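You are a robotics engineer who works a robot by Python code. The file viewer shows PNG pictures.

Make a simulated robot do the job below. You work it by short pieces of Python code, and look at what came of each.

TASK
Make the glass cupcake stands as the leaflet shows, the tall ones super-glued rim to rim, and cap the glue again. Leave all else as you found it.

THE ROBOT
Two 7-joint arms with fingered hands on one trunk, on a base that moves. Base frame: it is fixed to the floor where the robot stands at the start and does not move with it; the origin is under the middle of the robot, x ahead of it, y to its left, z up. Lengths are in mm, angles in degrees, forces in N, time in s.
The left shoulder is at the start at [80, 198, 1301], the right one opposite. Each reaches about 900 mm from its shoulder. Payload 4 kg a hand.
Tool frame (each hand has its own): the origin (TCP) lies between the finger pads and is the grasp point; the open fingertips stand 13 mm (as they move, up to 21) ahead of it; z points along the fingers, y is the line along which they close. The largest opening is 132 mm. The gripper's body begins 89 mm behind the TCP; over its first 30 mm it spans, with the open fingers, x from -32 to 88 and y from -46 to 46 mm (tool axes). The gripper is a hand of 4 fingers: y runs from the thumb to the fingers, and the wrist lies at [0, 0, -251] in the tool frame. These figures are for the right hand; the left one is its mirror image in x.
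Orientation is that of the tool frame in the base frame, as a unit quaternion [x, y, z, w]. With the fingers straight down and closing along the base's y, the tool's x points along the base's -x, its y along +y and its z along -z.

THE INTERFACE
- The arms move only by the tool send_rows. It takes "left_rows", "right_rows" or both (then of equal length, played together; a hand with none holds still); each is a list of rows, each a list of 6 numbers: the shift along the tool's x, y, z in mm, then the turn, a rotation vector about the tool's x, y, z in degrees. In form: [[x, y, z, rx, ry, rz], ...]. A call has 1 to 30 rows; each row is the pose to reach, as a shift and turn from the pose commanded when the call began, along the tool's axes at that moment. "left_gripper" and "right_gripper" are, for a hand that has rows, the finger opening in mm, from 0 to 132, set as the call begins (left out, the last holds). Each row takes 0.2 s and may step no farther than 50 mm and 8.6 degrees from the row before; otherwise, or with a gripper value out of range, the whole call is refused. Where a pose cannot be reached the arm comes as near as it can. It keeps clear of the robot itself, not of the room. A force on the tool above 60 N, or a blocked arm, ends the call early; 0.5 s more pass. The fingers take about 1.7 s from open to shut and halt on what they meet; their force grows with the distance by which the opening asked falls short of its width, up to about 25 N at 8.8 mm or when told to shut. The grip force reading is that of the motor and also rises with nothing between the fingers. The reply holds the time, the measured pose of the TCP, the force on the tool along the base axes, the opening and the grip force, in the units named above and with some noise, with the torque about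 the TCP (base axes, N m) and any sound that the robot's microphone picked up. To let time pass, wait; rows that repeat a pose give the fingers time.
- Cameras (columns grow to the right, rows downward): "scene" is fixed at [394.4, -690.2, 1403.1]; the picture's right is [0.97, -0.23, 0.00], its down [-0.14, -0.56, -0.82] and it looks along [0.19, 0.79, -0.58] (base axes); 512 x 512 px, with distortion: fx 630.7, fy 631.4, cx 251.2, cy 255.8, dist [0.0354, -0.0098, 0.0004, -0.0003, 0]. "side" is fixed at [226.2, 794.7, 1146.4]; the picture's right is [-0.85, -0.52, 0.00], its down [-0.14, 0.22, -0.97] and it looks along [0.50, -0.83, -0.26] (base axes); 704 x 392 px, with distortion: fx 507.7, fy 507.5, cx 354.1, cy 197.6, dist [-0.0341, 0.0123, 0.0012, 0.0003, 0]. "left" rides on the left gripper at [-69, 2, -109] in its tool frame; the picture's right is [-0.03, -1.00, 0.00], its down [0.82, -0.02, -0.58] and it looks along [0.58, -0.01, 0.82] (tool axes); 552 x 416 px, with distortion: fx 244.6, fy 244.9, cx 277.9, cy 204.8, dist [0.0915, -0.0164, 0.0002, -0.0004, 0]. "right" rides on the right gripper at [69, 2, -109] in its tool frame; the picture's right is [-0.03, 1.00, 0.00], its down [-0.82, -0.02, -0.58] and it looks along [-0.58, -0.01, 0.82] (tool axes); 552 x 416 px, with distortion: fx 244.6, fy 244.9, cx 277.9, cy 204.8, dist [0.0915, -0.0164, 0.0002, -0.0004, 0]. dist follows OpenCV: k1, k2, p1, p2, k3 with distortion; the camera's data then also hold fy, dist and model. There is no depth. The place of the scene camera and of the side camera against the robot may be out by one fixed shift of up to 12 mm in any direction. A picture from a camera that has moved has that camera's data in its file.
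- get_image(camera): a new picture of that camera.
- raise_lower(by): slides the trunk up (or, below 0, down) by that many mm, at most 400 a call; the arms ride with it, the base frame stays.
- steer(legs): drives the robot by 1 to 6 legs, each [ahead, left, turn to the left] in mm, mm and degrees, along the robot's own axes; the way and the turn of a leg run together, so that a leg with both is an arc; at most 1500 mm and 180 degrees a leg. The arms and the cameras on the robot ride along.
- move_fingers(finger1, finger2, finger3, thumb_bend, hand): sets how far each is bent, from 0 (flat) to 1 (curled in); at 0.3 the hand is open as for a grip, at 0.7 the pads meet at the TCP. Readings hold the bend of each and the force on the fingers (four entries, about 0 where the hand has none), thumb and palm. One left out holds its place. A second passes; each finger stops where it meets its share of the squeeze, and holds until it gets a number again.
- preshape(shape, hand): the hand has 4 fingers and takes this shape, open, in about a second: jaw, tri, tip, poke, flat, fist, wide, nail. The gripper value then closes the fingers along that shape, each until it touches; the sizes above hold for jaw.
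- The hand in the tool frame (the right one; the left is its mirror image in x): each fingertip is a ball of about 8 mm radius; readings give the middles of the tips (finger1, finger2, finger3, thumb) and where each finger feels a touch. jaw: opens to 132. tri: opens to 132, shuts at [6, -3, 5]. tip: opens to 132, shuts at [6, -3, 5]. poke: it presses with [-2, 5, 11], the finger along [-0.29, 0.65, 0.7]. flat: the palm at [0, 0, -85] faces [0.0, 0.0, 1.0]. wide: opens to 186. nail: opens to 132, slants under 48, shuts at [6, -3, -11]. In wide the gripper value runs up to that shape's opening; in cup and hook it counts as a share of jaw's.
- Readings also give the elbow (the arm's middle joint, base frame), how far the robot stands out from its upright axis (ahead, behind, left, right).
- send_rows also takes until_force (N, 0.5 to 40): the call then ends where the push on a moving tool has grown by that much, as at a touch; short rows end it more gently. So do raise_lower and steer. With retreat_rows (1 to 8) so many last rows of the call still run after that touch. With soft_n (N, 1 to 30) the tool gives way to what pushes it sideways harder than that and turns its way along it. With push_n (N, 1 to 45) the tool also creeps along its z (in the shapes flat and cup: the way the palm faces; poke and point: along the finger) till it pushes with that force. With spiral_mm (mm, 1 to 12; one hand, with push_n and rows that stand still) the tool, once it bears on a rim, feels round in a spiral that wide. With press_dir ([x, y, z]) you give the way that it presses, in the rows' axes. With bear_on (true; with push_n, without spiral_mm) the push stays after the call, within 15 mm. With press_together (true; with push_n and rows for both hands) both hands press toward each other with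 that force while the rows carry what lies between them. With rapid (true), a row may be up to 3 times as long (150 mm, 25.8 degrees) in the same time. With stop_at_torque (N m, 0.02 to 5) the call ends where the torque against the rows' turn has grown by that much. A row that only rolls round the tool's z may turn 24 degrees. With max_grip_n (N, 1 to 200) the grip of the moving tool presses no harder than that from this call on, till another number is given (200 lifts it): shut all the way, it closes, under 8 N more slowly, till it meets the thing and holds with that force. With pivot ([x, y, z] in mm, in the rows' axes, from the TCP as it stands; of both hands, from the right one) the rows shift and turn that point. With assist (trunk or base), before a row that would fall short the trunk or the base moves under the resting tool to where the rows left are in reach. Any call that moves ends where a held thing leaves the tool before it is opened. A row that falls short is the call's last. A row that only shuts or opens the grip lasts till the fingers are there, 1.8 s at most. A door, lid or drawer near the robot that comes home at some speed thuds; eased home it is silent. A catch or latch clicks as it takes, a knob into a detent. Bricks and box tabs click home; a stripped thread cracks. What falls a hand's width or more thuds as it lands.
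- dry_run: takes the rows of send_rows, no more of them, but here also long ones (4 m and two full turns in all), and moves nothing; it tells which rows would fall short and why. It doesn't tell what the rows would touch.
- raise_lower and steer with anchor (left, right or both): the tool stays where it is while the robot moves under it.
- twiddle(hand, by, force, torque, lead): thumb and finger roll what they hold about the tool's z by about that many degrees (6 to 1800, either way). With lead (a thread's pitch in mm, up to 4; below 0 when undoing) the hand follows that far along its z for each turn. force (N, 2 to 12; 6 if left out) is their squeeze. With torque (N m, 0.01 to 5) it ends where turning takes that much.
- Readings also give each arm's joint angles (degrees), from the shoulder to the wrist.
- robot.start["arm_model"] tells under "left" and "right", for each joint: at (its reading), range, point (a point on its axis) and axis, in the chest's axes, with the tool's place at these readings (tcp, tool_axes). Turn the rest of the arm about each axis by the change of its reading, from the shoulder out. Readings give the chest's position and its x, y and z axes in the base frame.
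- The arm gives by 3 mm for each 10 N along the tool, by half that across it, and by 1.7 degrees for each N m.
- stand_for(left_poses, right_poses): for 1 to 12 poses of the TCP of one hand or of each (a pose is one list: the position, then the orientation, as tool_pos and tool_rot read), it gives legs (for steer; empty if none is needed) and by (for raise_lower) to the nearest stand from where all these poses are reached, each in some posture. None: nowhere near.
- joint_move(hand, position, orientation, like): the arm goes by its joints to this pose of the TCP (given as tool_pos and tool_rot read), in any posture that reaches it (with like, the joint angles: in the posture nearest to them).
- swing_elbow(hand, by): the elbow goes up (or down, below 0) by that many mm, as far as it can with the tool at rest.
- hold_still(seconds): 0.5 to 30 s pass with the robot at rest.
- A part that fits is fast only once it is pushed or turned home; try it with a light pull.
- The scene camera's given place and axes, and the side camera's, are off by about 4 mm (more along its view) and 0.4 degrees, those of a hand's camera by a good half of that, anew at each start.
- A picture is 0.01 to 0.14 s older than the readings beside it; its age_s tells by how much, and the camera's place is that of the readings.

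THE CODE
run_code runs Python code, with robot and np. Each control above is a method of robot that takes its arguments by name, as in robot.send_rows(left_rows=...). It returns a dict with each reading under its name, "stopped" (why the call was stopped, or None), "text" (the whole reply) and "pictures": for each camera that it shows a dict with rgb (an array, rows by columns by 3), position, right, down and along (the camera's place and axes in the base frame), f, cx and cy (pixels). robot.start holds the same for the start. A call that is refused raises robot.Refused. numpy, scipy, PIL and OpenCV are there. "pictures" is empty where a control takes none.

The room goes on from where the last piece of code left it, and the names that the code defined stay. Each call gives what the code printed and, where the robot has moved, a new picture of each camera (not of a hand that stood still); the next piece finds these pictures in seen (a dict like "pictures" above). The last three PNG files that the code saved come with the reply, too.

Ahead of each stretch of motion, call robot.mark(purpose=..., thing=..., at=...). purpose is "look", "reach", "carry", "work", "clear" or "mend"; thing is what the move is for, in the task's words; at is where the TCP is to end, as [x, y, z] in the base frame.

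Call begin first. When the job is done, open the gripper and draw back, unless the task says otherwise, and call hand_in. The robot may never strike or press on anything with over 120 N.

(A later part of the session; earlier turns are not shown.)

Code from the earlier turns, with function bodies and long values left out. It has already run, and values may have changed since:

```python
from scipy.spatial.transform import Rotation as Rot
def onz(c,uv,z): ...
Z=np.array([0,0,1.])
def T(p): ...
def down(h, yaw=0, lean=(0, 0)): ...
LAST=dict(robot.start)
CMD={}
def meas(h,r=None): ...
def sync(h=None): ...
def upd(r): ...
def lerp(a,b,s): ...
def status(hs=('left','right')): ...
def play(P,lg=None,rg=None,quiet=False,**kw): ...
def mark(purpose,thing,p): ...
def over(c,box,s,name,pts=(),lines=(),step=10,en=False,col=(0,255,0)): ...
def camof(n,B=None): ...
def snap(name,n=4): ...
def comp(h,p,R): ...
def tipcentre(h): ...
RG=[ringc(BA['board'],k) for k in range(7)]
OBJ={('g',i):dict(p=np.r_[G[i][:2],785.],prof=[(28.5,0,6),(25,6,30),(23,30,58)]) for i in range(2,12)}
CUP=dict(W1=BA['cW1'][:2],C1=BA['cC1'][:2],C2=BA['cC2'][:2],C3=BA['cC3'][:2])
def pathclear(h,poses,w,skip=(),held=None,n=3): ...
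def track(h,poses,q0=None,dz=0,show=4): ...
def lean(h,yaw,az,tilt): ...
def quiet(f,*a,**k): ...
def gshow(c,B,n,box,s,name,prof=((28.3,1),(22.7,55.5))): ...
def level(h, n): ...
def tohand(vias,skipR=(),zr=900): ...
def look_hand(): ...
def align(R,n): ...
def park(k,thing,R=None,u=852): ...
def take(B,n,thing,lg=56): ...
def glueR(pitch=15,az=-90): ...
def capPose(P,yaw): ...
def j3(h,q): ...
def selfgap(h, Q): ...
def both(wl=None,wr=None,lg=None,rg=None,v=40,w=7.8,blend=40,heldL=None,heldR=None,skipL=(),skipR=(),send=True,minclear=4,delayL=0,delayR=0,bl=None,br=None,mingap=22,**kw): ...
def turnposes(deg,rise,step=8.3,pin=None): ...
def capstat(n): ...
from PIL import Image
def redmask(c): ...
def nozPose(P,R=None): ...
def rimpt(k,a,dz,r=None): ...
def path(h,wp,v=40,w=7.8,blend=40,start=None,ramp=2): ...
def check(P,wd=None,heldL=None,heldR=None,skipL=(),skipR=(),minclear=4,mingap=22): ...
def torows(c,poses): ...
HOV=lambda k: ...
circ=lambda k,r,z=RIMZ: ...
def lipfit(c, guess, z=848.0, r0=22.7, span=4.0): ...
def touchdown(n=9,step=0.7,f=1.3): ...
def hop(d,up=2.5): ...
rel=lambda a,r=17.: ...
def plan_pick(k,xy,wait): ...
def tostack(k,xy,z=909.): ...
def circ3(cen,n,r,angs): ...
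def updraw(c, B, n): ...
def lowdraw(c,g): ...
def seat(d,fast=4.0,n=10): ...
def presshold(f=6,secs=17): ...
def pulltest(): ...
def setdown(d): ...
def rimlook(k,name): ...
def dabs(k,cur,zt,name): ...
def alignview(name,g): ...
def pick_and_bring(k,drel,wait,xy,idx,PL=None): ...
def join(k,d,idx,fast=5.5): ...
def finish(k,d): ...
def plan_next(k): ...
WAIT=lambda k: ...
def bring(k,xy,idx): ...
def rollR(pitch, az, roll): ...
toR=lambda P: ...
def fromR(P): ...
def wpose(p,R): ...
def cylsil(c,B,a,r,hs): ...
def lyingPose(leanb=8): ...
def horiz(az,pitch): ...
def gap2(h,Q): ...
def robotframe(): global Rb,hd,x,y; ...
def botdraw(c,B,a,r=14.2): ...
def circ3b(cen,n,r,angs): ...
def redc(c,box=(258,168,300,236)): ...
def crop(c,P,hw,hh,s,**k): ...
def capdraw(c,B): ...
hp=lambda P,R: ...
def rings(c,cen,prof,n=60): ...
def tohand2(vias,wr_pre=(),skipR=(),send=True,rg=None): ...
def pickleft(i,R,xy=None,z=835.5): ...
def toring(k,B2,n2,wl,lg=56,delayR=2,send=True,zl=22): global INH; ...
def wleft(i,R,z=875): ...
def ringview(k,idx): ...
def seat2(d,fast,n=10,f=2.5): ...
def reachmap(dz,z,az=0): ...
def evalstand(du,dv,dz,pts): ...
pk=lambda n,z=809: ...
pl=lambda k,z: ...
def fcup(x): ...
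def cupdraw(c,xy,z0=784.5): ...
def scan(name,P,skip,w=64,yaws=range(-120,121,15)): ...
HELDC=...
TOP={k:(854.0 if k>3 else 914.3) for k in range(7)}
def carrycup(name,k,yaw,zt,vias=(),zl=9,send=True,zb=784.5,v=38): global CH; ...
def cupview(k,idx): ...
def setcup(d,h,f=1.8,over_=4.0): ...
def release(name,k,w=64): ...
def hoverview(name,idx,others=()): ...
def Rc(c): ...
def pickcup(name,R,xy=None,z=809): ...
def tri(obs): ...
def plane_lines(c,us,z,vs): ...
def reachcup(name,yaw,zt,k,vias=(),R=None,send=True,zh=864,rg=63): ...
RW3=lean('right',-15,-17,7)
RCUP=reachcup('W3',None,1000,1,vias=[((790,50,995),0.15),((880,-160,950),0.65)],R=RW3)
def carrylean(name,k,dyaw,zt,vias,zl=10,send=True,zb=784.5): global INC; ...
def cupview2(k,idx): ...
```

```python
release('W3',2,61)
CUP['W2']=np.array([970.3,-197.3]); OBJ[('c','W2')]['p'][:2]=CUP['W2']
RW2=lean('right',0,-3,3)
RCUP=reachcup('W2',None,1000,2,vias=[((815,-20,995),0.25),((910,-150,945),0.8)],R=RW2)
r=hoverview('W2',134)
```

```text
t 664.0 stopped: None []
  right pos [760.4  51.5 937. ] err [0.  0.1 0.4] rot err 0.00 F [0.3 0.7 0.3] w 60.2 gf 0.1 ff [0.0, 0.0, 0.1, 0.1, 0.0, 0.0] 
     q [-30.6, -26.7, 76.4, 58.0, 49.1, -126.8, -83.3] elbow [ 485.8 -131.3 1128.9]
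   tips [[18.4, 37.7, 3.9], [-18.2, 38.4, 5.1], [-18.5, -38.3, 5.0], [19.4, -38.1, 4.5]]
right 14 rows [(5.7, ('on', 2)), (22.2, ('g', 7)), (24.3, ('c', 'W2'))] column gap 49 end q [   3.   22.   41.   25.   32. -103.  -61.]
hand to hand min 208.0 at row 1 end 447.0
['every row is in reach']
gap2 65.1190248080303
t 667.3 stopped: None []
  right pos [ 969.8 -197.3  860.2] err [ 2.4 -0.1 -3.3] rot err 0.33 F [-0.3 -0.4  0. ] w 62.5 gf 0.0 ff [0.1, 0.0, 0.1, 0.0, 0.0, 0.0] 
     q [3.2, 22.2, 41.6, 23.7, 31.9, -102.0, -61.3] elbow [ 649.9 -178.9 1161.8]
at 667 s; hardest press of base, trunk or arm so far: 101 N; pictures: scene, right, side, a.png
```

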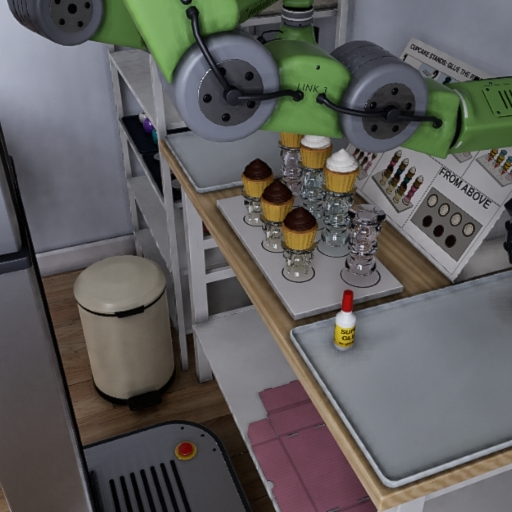

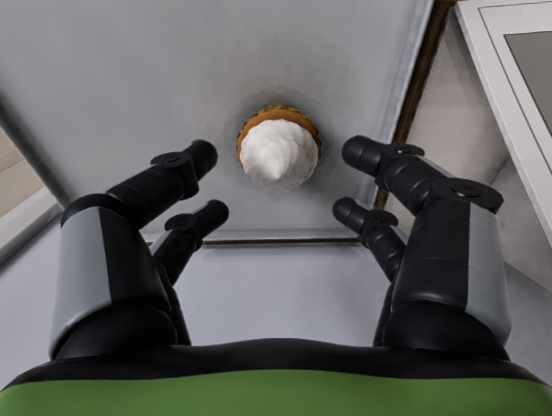

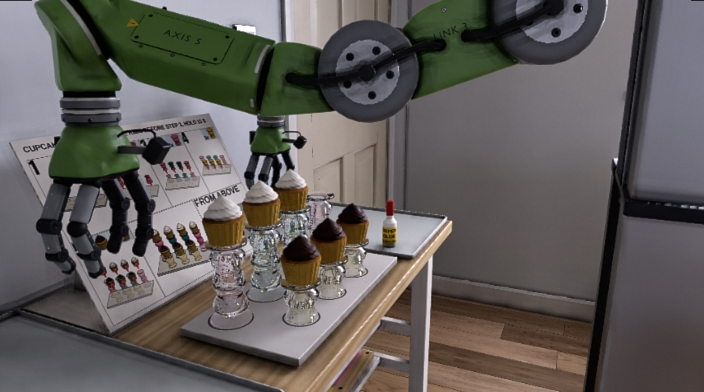

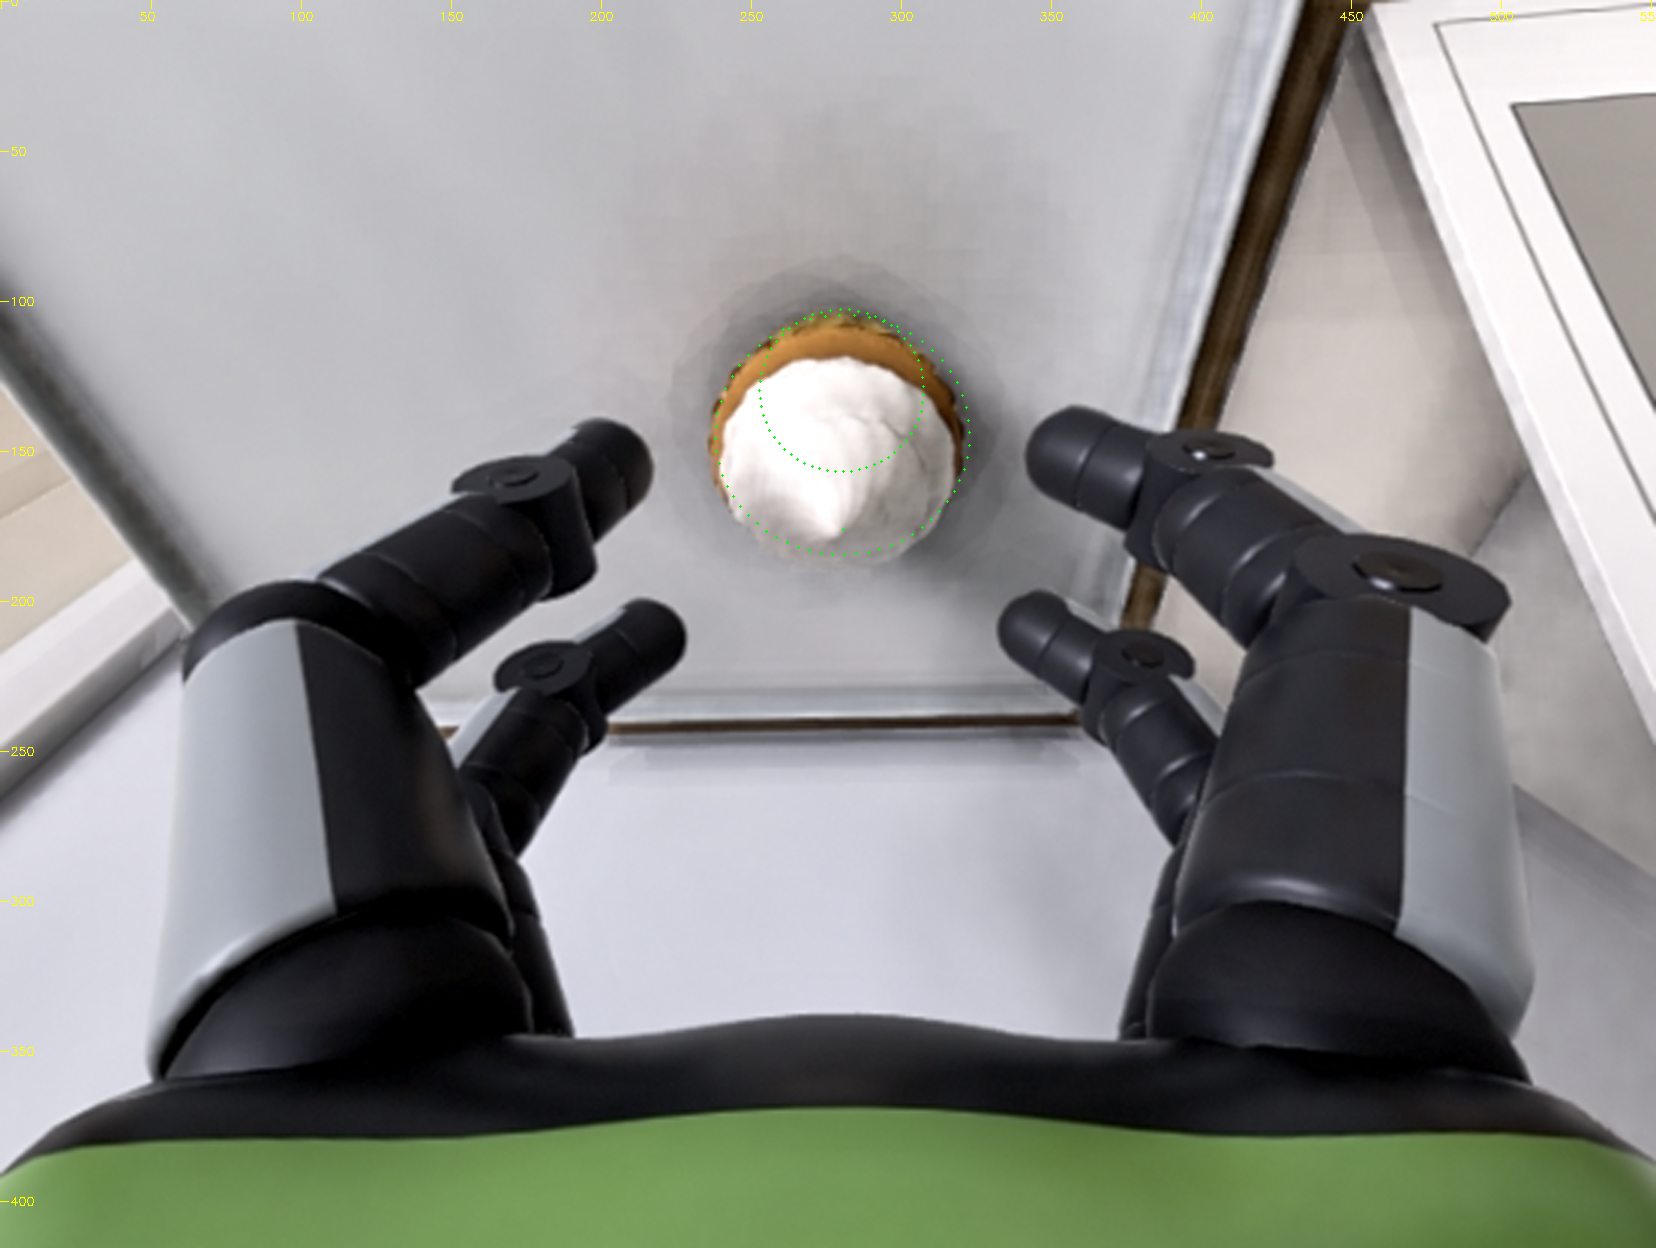

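```python
pickcup('W2',RCUP,xy=(970.2,-198.6),z=809.5)
carrylean('W2',3,70,890,[((850,-125,960),0.5)])
b=cupview2(3,135)
```

```text
6 rows; clearance [(37.0, 'leaflet'), (69.1, 'wall'), (154.7, ('g', 1))] | every row is in reach
t 670.5 stopped: None []
  right pos [ 969.4 -198.1  811.3] err [ 1.6  0.5 -1.5] rot err 0.22 F [-0.6  0.4 -0.5] w 38.0 gf 3.8 ff [1.7, 2.8, 2.4, 0.1, 2.1, 0.0] 
     q [3.1, 26.7, 31.3, 22.3, 27.3, -91.9, -65.6] elbow [ 655.9 -181.2 1148.9]
   tips [[18.0, 26.6, 4.7], [-18.1, 27.2, 5.0], [-18.0, -27.4, 5.3], [18.5, -25.8, 4.1]]
[-0.7  0.1 32.3] [[15.0, 20.5, 3.9], [-14.8, 22.3, 4.3], [-15.3, -21.2, 2.7], [14.9, -20.9, 4.0]]
right 14 rows [(10.3, ('g', 1)), (29.7, ('on', 2)), (38.1, 'leaflet')] column gap 41 end q [ -19.  -36.   84.   61.   53. -136.  -89.]
hand to hand min 288.0 at row 13 end 288.0
['every row is in reach']
gap2 52.376570383387644
t 673.6 stopped: None []
  right pos [760.6 -37.6 952.1] err [0.9 1.3 1. ] rot err 0.24 F [ 0.4  0.8 -0.8] w 37.9 gf 3.1 ff [1.8, 2.8, 2.3, 0.0, 2.1, 0.0] 
     q [-19.6, -35.0, 82.2, 62.4, 53.8, -136.7, -88.0] elbow [ 469.4 -154.5 1132.9]
[-0.4 -0.1 32.5] [[14.9, 21.6, 4.1], [-14.7, 22.2, 4.0], [-15.1, -21.3, 4.1], [14.8, -21.0, 4.5]]
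cup bottom [760.8 -37.5 925.3] stand [761.4 -38.2] 912.8
at 674 s; hardest press of base, trunk or arm so far: 101 N; pictures: scene, right, side, a.png
```

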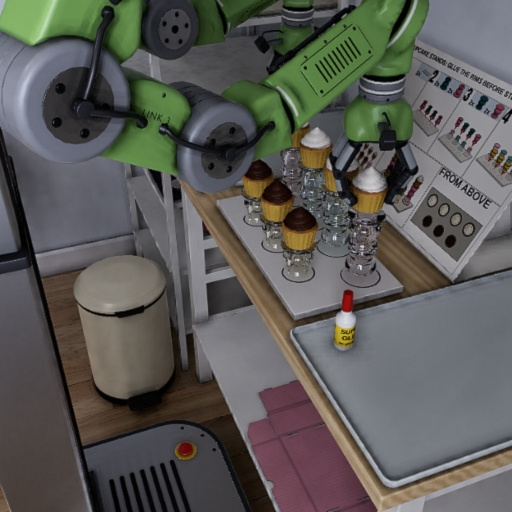

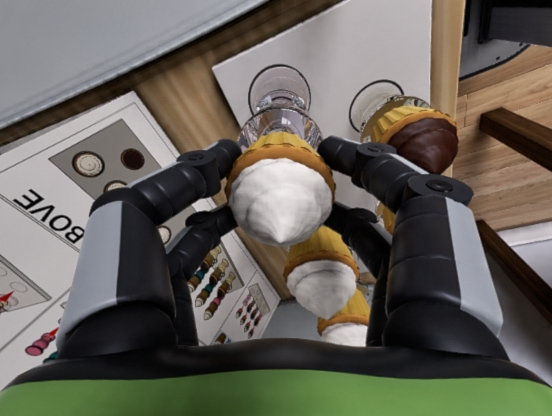

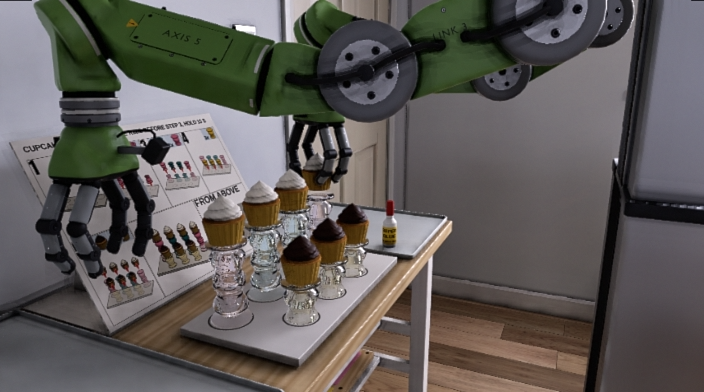

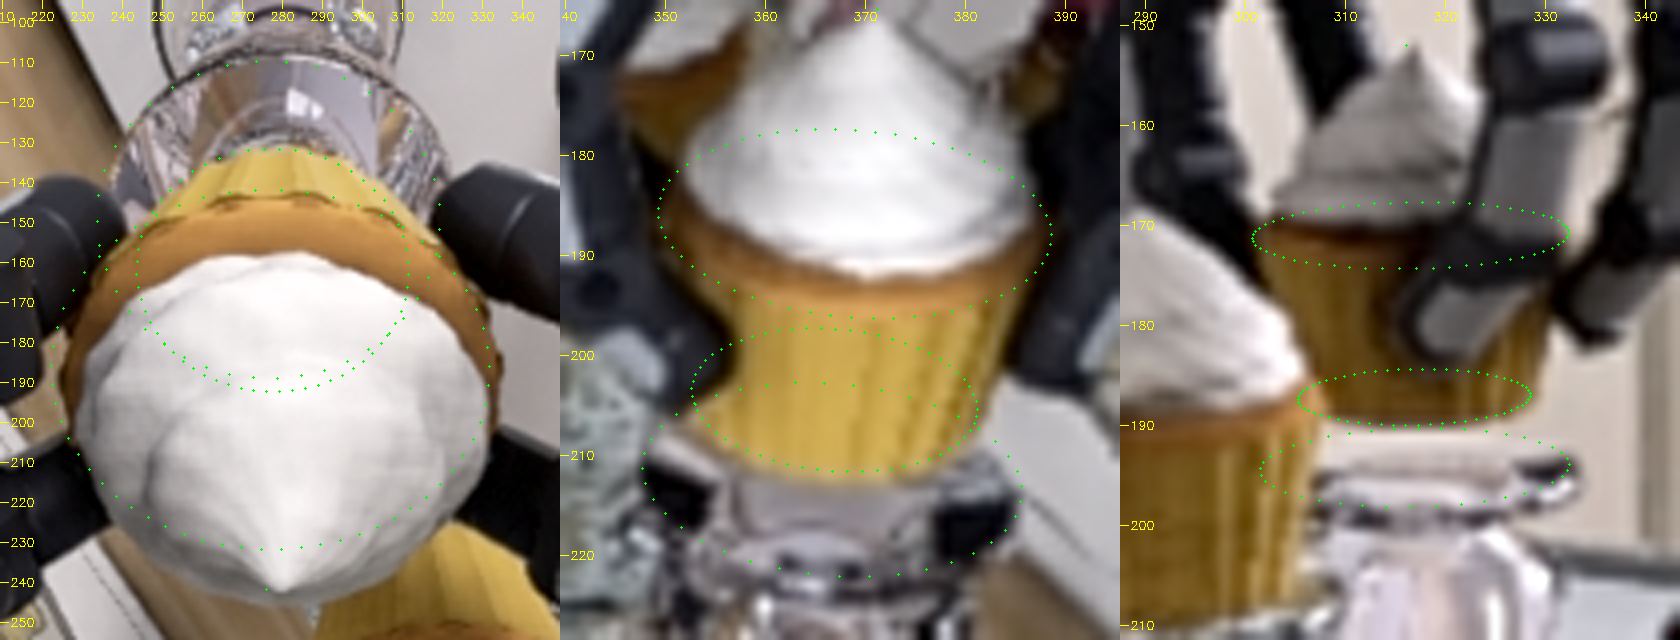

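```python
setcup((0,-0.6),11.8,over_=6)
b=cupview2(3,136)
```

```text
t 675.5 stopped: stopped in row 7 (right hand): the force on the tool changed by as much as was asked; the commanded pose now lies on the row's line, as far along as the tool got []
  right pos [761.  -38.4 938.3] err [0. 0. 0.] rot err 0.00 F [ 0.1  0.1 -0.5] w 37.7 gf 3.4 ff [2.5, 2.0, 2.3, 0.0, 2.0, 0.0] 
     q [-19.5, -34.3, 79.7, 63.0, 52.1, -134.3, -89.8] elbow [ 467.6 -152.1 1128.2]
[ 0.4  0.4 32.1]
cup bottom [761.2 -38.2 911.5] stand [761.4 -38.2] 912.8
at 676 s; hardest press of base, trunk or arm so far: 101 N; pictures: scene, right, side, a.png
```

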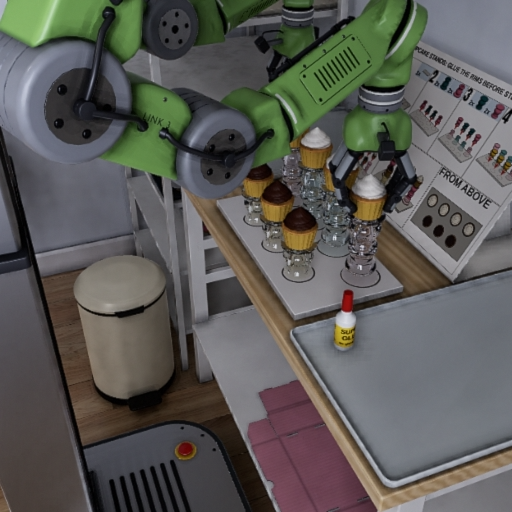

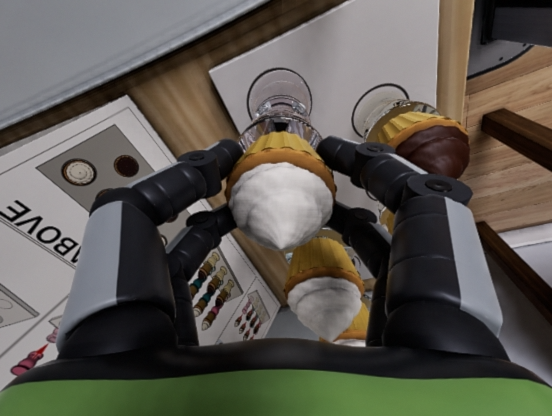

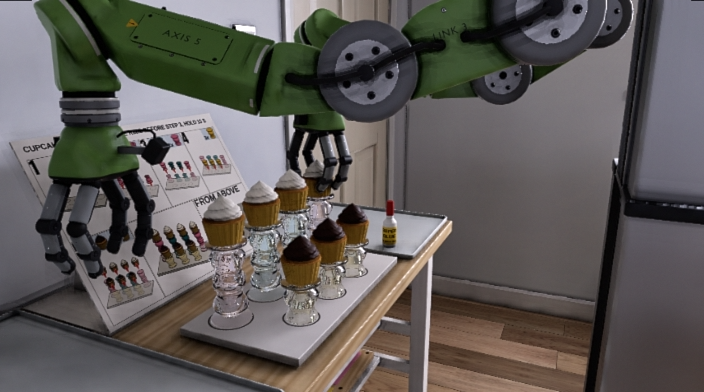

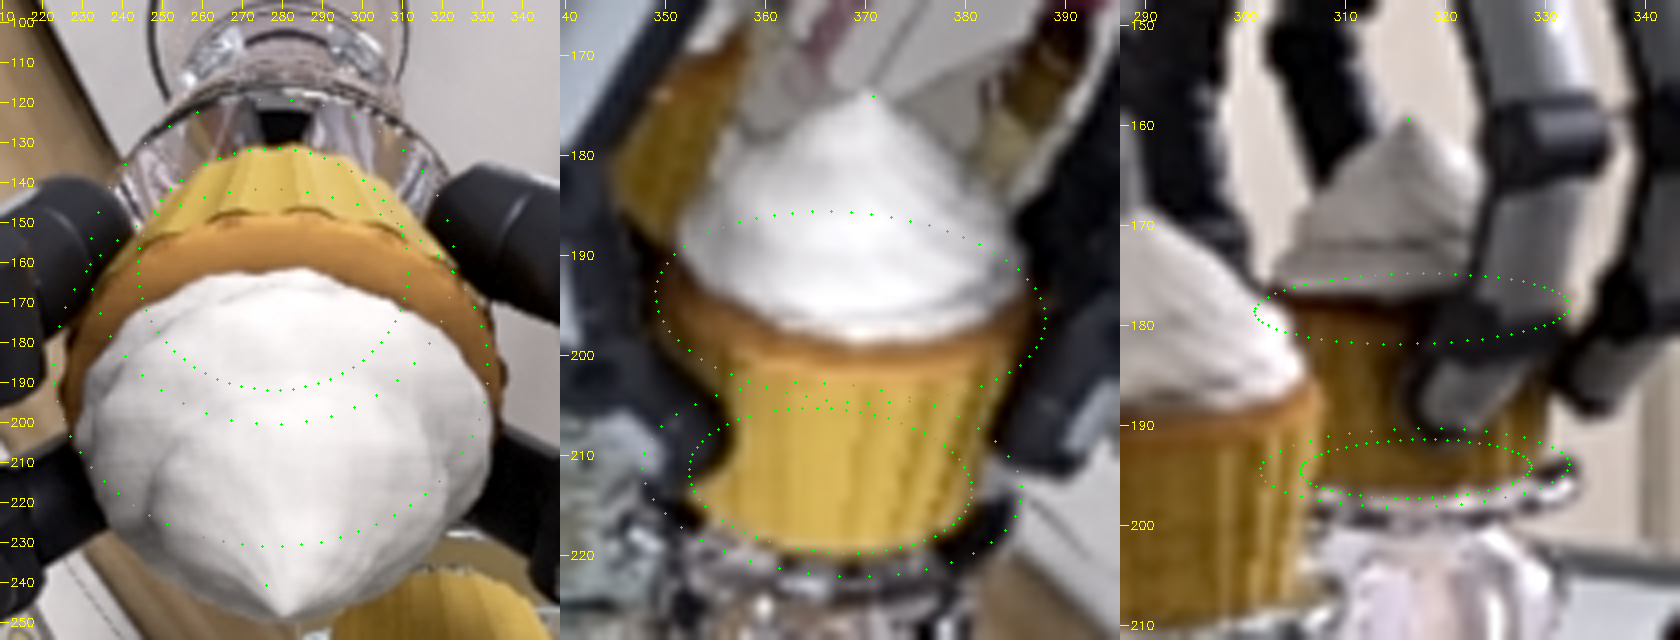

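```python
release('W2',3,61)
p0,R0=CMD['right']
mark('clear','white cupcake',(590,-240,975))
wps=[(np.r_[p0[:2],1002],R0),((800,-110,998),lerp((p0,R0),(p0,down('right',20)),0.4)[1]),((812,-240,975),down('right',20))]
P={'right':path('right',wps,blend=22)}
ok,dm=check(P,wd={'right':64},minclear=3); g=gap2('right',quiet(track,'right',P['right'])).min(); print('gap2',g)
assert ok and g>22
play(P,rg=66)
cl=[pathclear(h,[(CMD[h][0]+np.array([-220,0,0])*f,CMD[h][1]) for f in np.linspace(0,1,15)],66) for h in ('left','right')]; print(cl)
assert min(c[0][0] for c in cl)>25
rr=upd(robot.steer(legs=[[-220,0,0]])); sync('left'); sync('right'); robotframe(); status()
print([l for l in rr['text'].split('\n') if 'leant' in l or 'bump' in l])
s=snap('S137',6); d=snap('D137',6)
L=lambda c:sum([cupdraw(c,RG[k][:2],TOP[k]) for k in range(7)],[])
Image.fromarray(over(s,(200,30,512,370),4,None,en=0.85,step=50)).save('a.png')
Image.fromarray(over(d,(150,130,460,375),5,None,en=0.85,step=50)).save('b.png')
Image.fromarray(np.hstack([over(s,(230,95,410,295),4,None,en=0.85,step=50,lines=L(s)),over(d,(185,145,385,345),4,None,en=0.85,step=50,lines=L(d))])).save('c.png')
```

```text
t 676.9 stopped: None []
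  right pos [761.2 -38.4 939.5] err [ 0.2 -0.   1.2] rot err 0.00 F [ 1.2  0.  -0.6] w 60.4 gf 0.1 ff [0.0, 0.0, 0.1, 0.1, 0.1, 0.0] 
     q [-19.4, -34.2, 79.6, 62.9, 52.1, -134.2, -90.0] elbow [ 467.6 -152.1 1128.2]
   tips [[18.0, 37.9, 5.7], [-17.8, 38.4, 5.1], [-18.2, -38.0, 5.2], [19.0, -37.7, 5.4]]
right 10 rows [(6.4, ('on', 3)), (25.3, ('g', 1)), (29.3, ('on', 2))] column gap 27 end q [  11.  -25.   88.   45.   54. -140.  -67.]
hand to hand min 285.0 at row 1 end 472.0
['every row is in reach']
gap2 33.45619422184161
t 679.6 stopped: None []
  right pos [ 811.4 -239.2  973.4] err [-0.6  0.8 -1.6] rot err 0.37 F [ 0.3 -0.1  0.5] w 65.8 gf 0.1 ff [0.0, 0.0, 0.0, 0.0, 0.1, 0.1] 
     q [10.5, -23.7, 85.0, 48.6, 55.8, -142.3, -64.4] elbow [ 515.  -187.7 1156. ]
[[(49.5, ('on', 0)), (60.2, ('g', 8)), (111.0, 'leaflet')], [(84.9, ('b', 0)), (115.8, ('on', 3)), (130.5, ('g', 1))]]
t 681.8 stopped: None []
  left pos [599.1 374.2 936. ] err [0. 0. 0.] rot err 0.00 F [-0.1  0.3  0.2] w 56.0 gf 0.1 ff [0.0, 0.0, 0.0, 0.0, 0.0, 0.0] 
     q [18.8, -14.8, 73.5, 46.9, 46.0, -132.5, -51.3] elbow [ 313.   263.9 1137.6]
  right pos [ 592.  -240.2  974.7] err [0. 0. 0.] rot err 0.00 F [ 0.8 -0.1  0.3] w 65.8 gf 0.0 ff [0.0, 0.0, 0.0, 0.0, 0.1, 0.0] 
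     q [10.5, -23.9, 85.0, 48.7, 55.8, -142.3, -64.4] elbow [ 300.6 -190.2 1154.3]
[]
at 682 s; hardest press of base, trunk or arm so far: 101 N; pictures: scene, right, left, side, a.png, b.png, c.png
```

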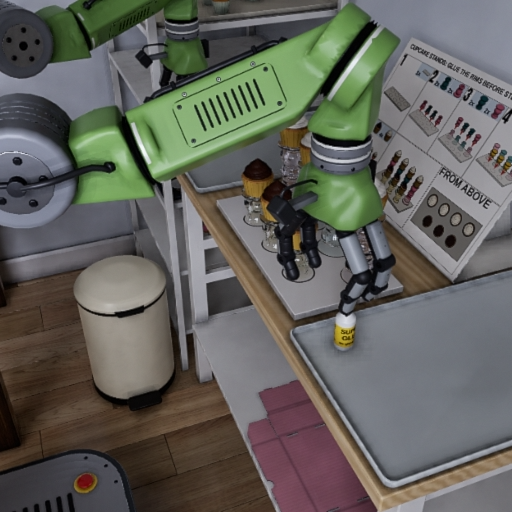

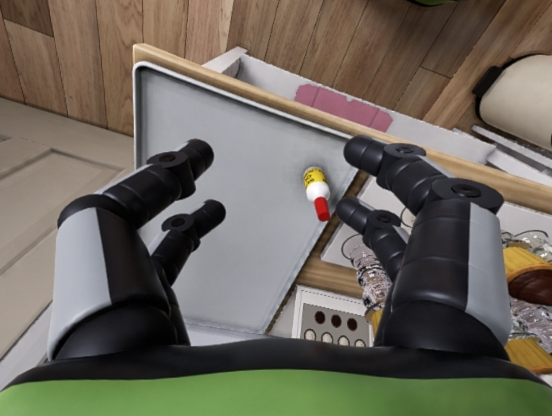

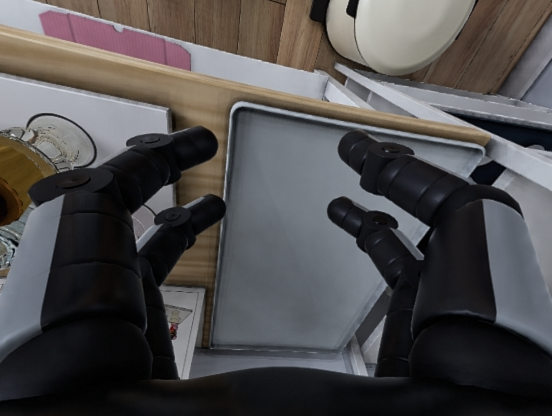

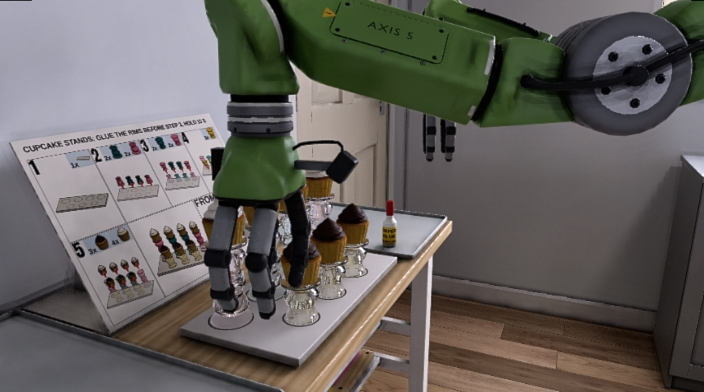

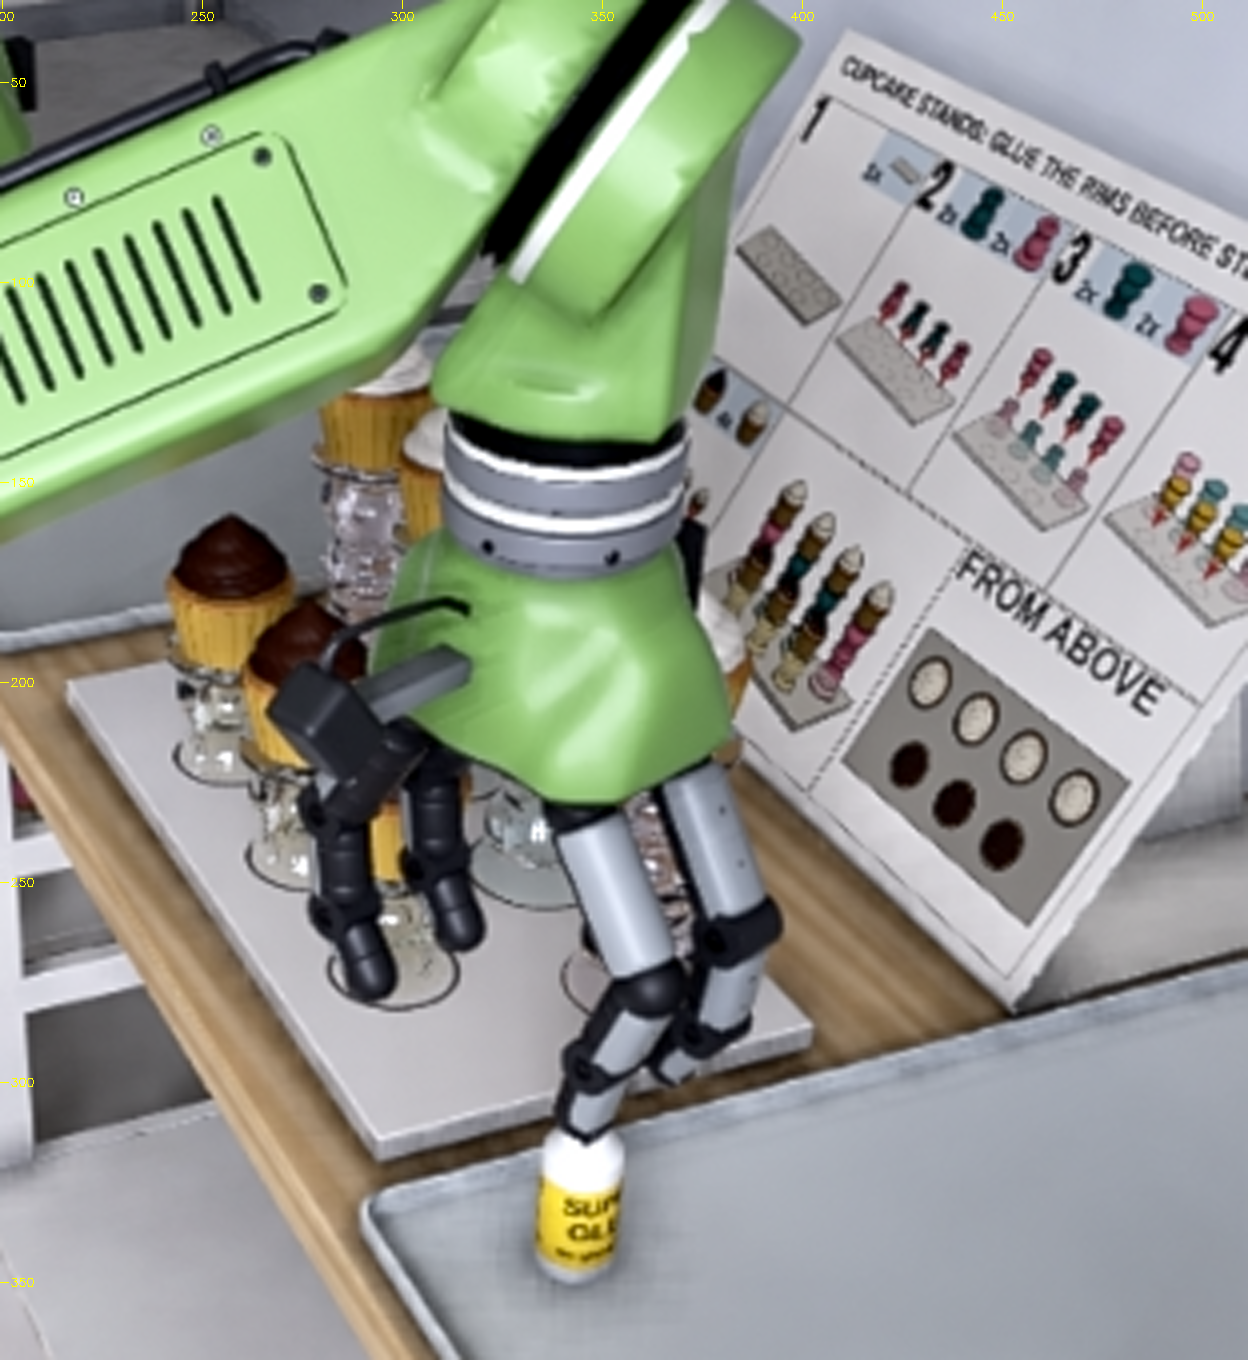

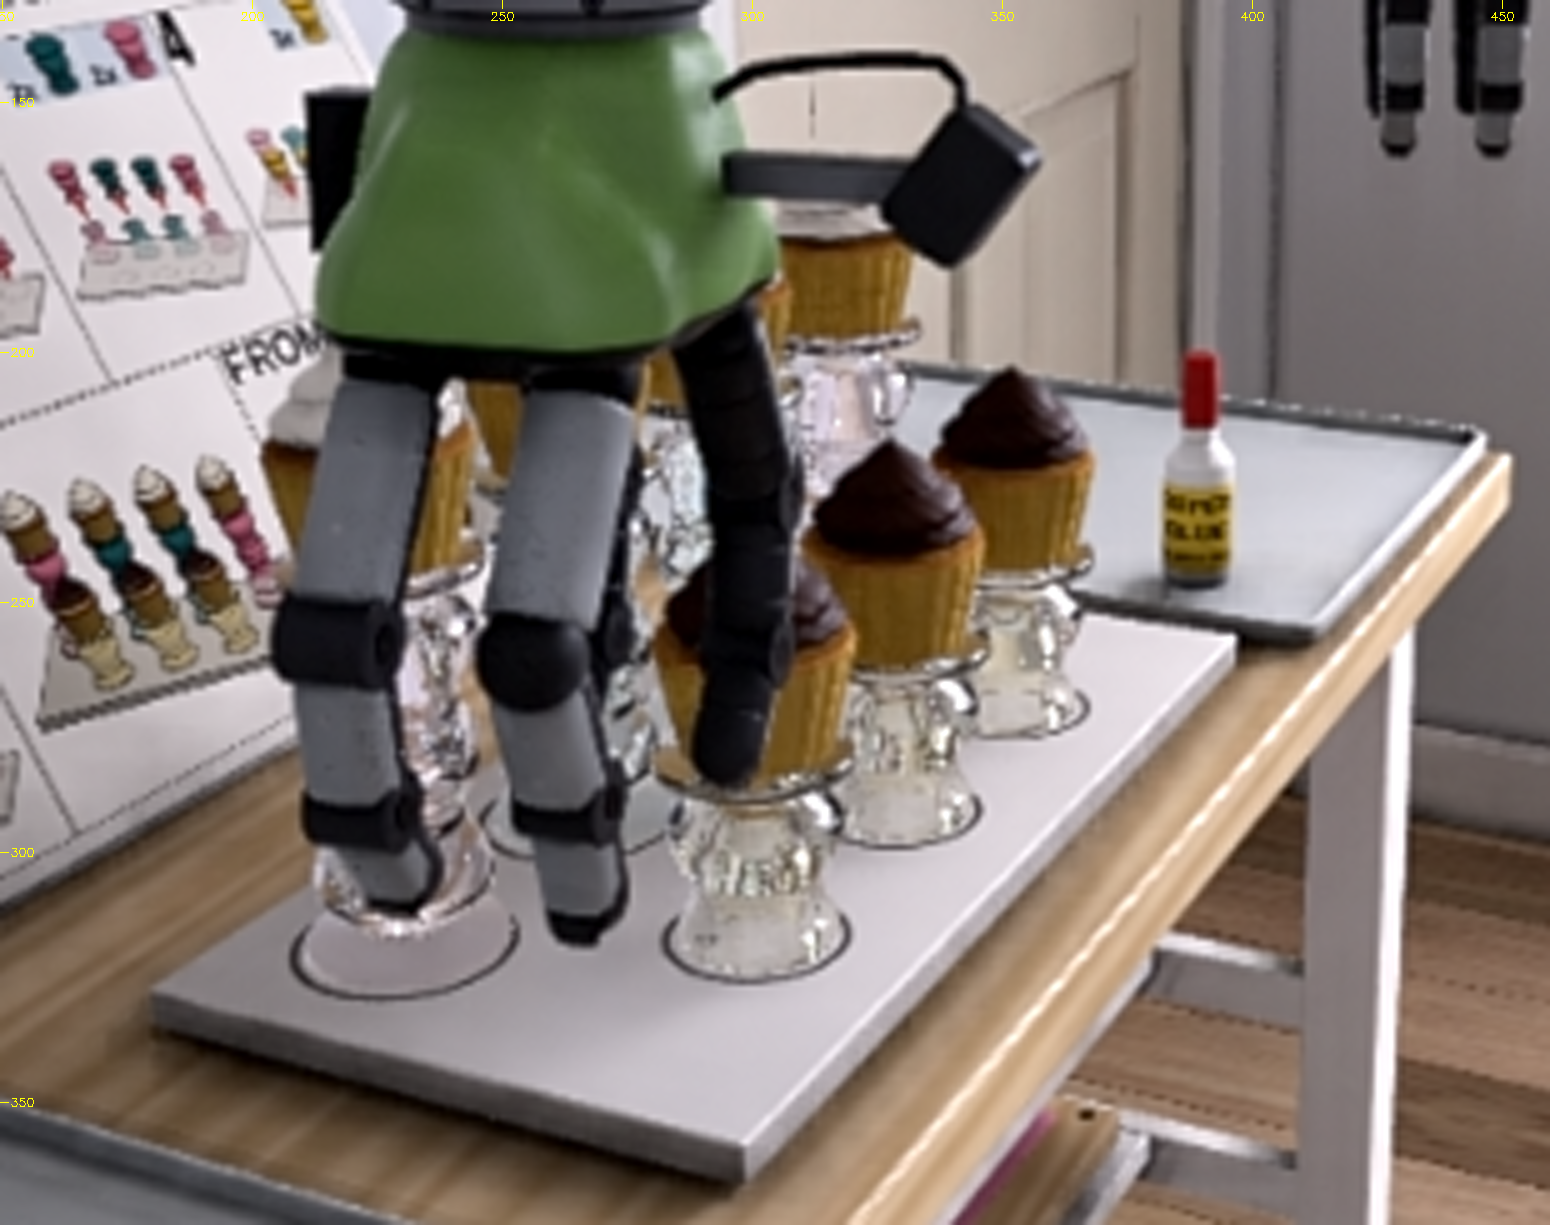

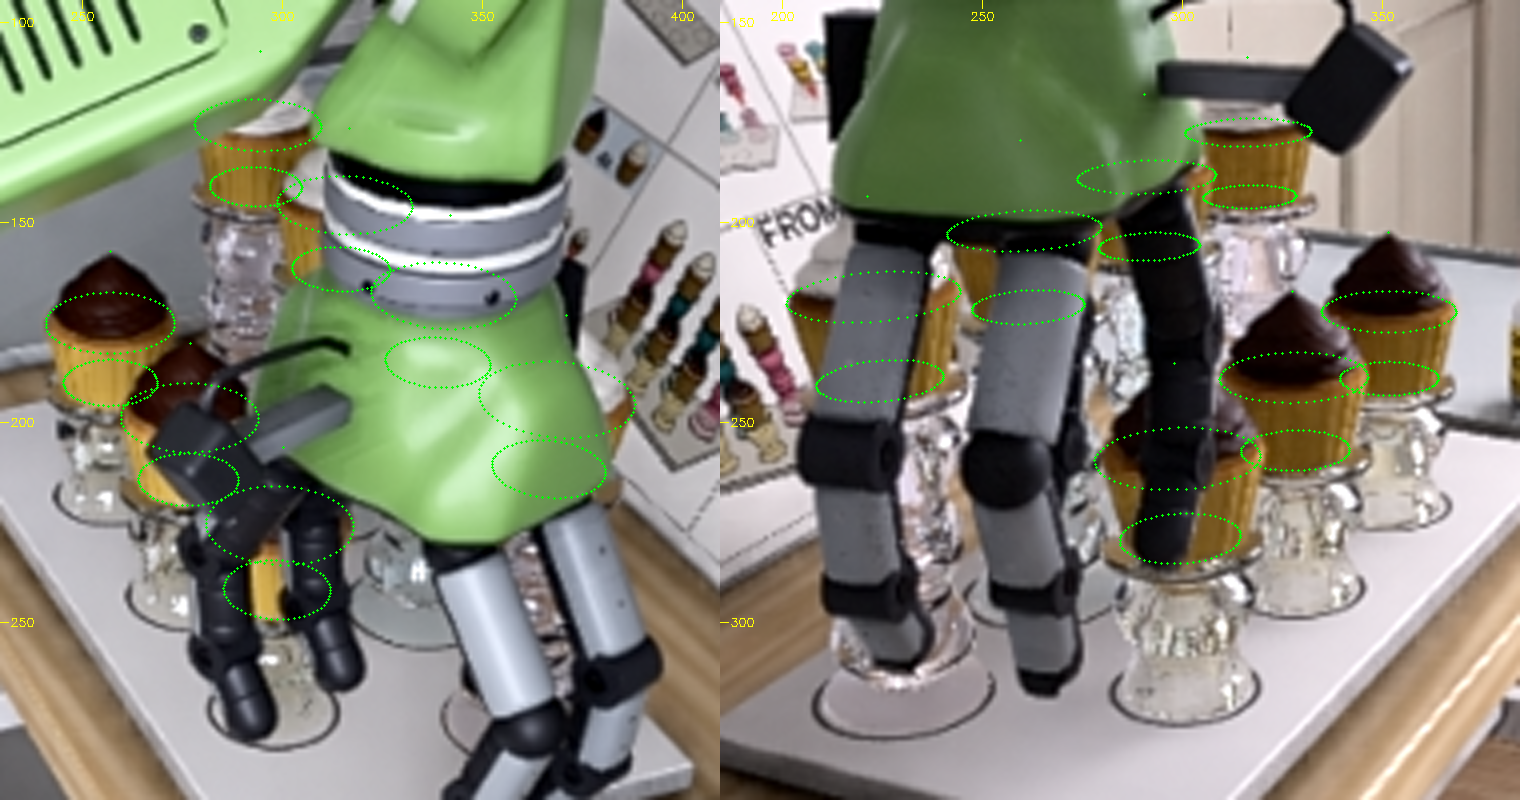

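```python
print('dark leg at',np.round(T(onz(camof('S137'),np.array((12.,447)),0.))))
mark('clear','cupcake stands',(422,-240,975))
rr=upd(robot.steer(legs=[[-170,0,0]])); sync('left'); sync('right'); robotframe(); status()
print([l for l in rr['text'].split('\n') if 'leant' in l or 'bump' in l])
s=snap('S138',6); d=snap('D138',6)
Image.fromarray(over(s,(200,30,512,370),4,None,en=0.85,step=50)).save('a.png')
Image.fromarray(over(d,(100,130,460,375),5,None,en=0.85,step=50)).save('b.png')
Image.fromarray(np.hstack([over(s,(230,95,410,295),4,None,en=0.85,step=50,lines=L(s)),over(d,(185,145,385,345),4,None,en=0.85,step=50,lines=L(d))])).save('c.png')
```

```text
dark leg at [ 87. 530.   0.]
t 683.4 stopped: None []
  left pos [436.6 372.  933.6] err [0. 0. 0.] rot err 0.00 F [ 0.4 -1.  -0.2] w 56.0 gf 0.0 ff [0.0, 0.1, 0.0, 0.0, 0.1, 0.0] 
     q [18.7, -14.6, 73.4, 46.8, 45.9, -132.5, -51.3] elbow [ 145.2  259.1 1137.2]
  right pos [ 430.9 -240.4  971. ] err [0. 0. 0.] rot err 0.00 F [ 0.2  0.9 -0.5] w 65.8 gf 0.2 ff [0.0, 0.0, 0.0, 0.0, 0.1, 0.0] 
     q [10.4, -23.5, 84.9, 48.4, 55.8, -142.4, -64.4] elbow [ 130.2 -189.7 1154.4]
[]
at 683 s; hardest press of base, trunk or arm so far: 101 N; pictures: scene, right, left, side, a.png, b.png, c.png
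```

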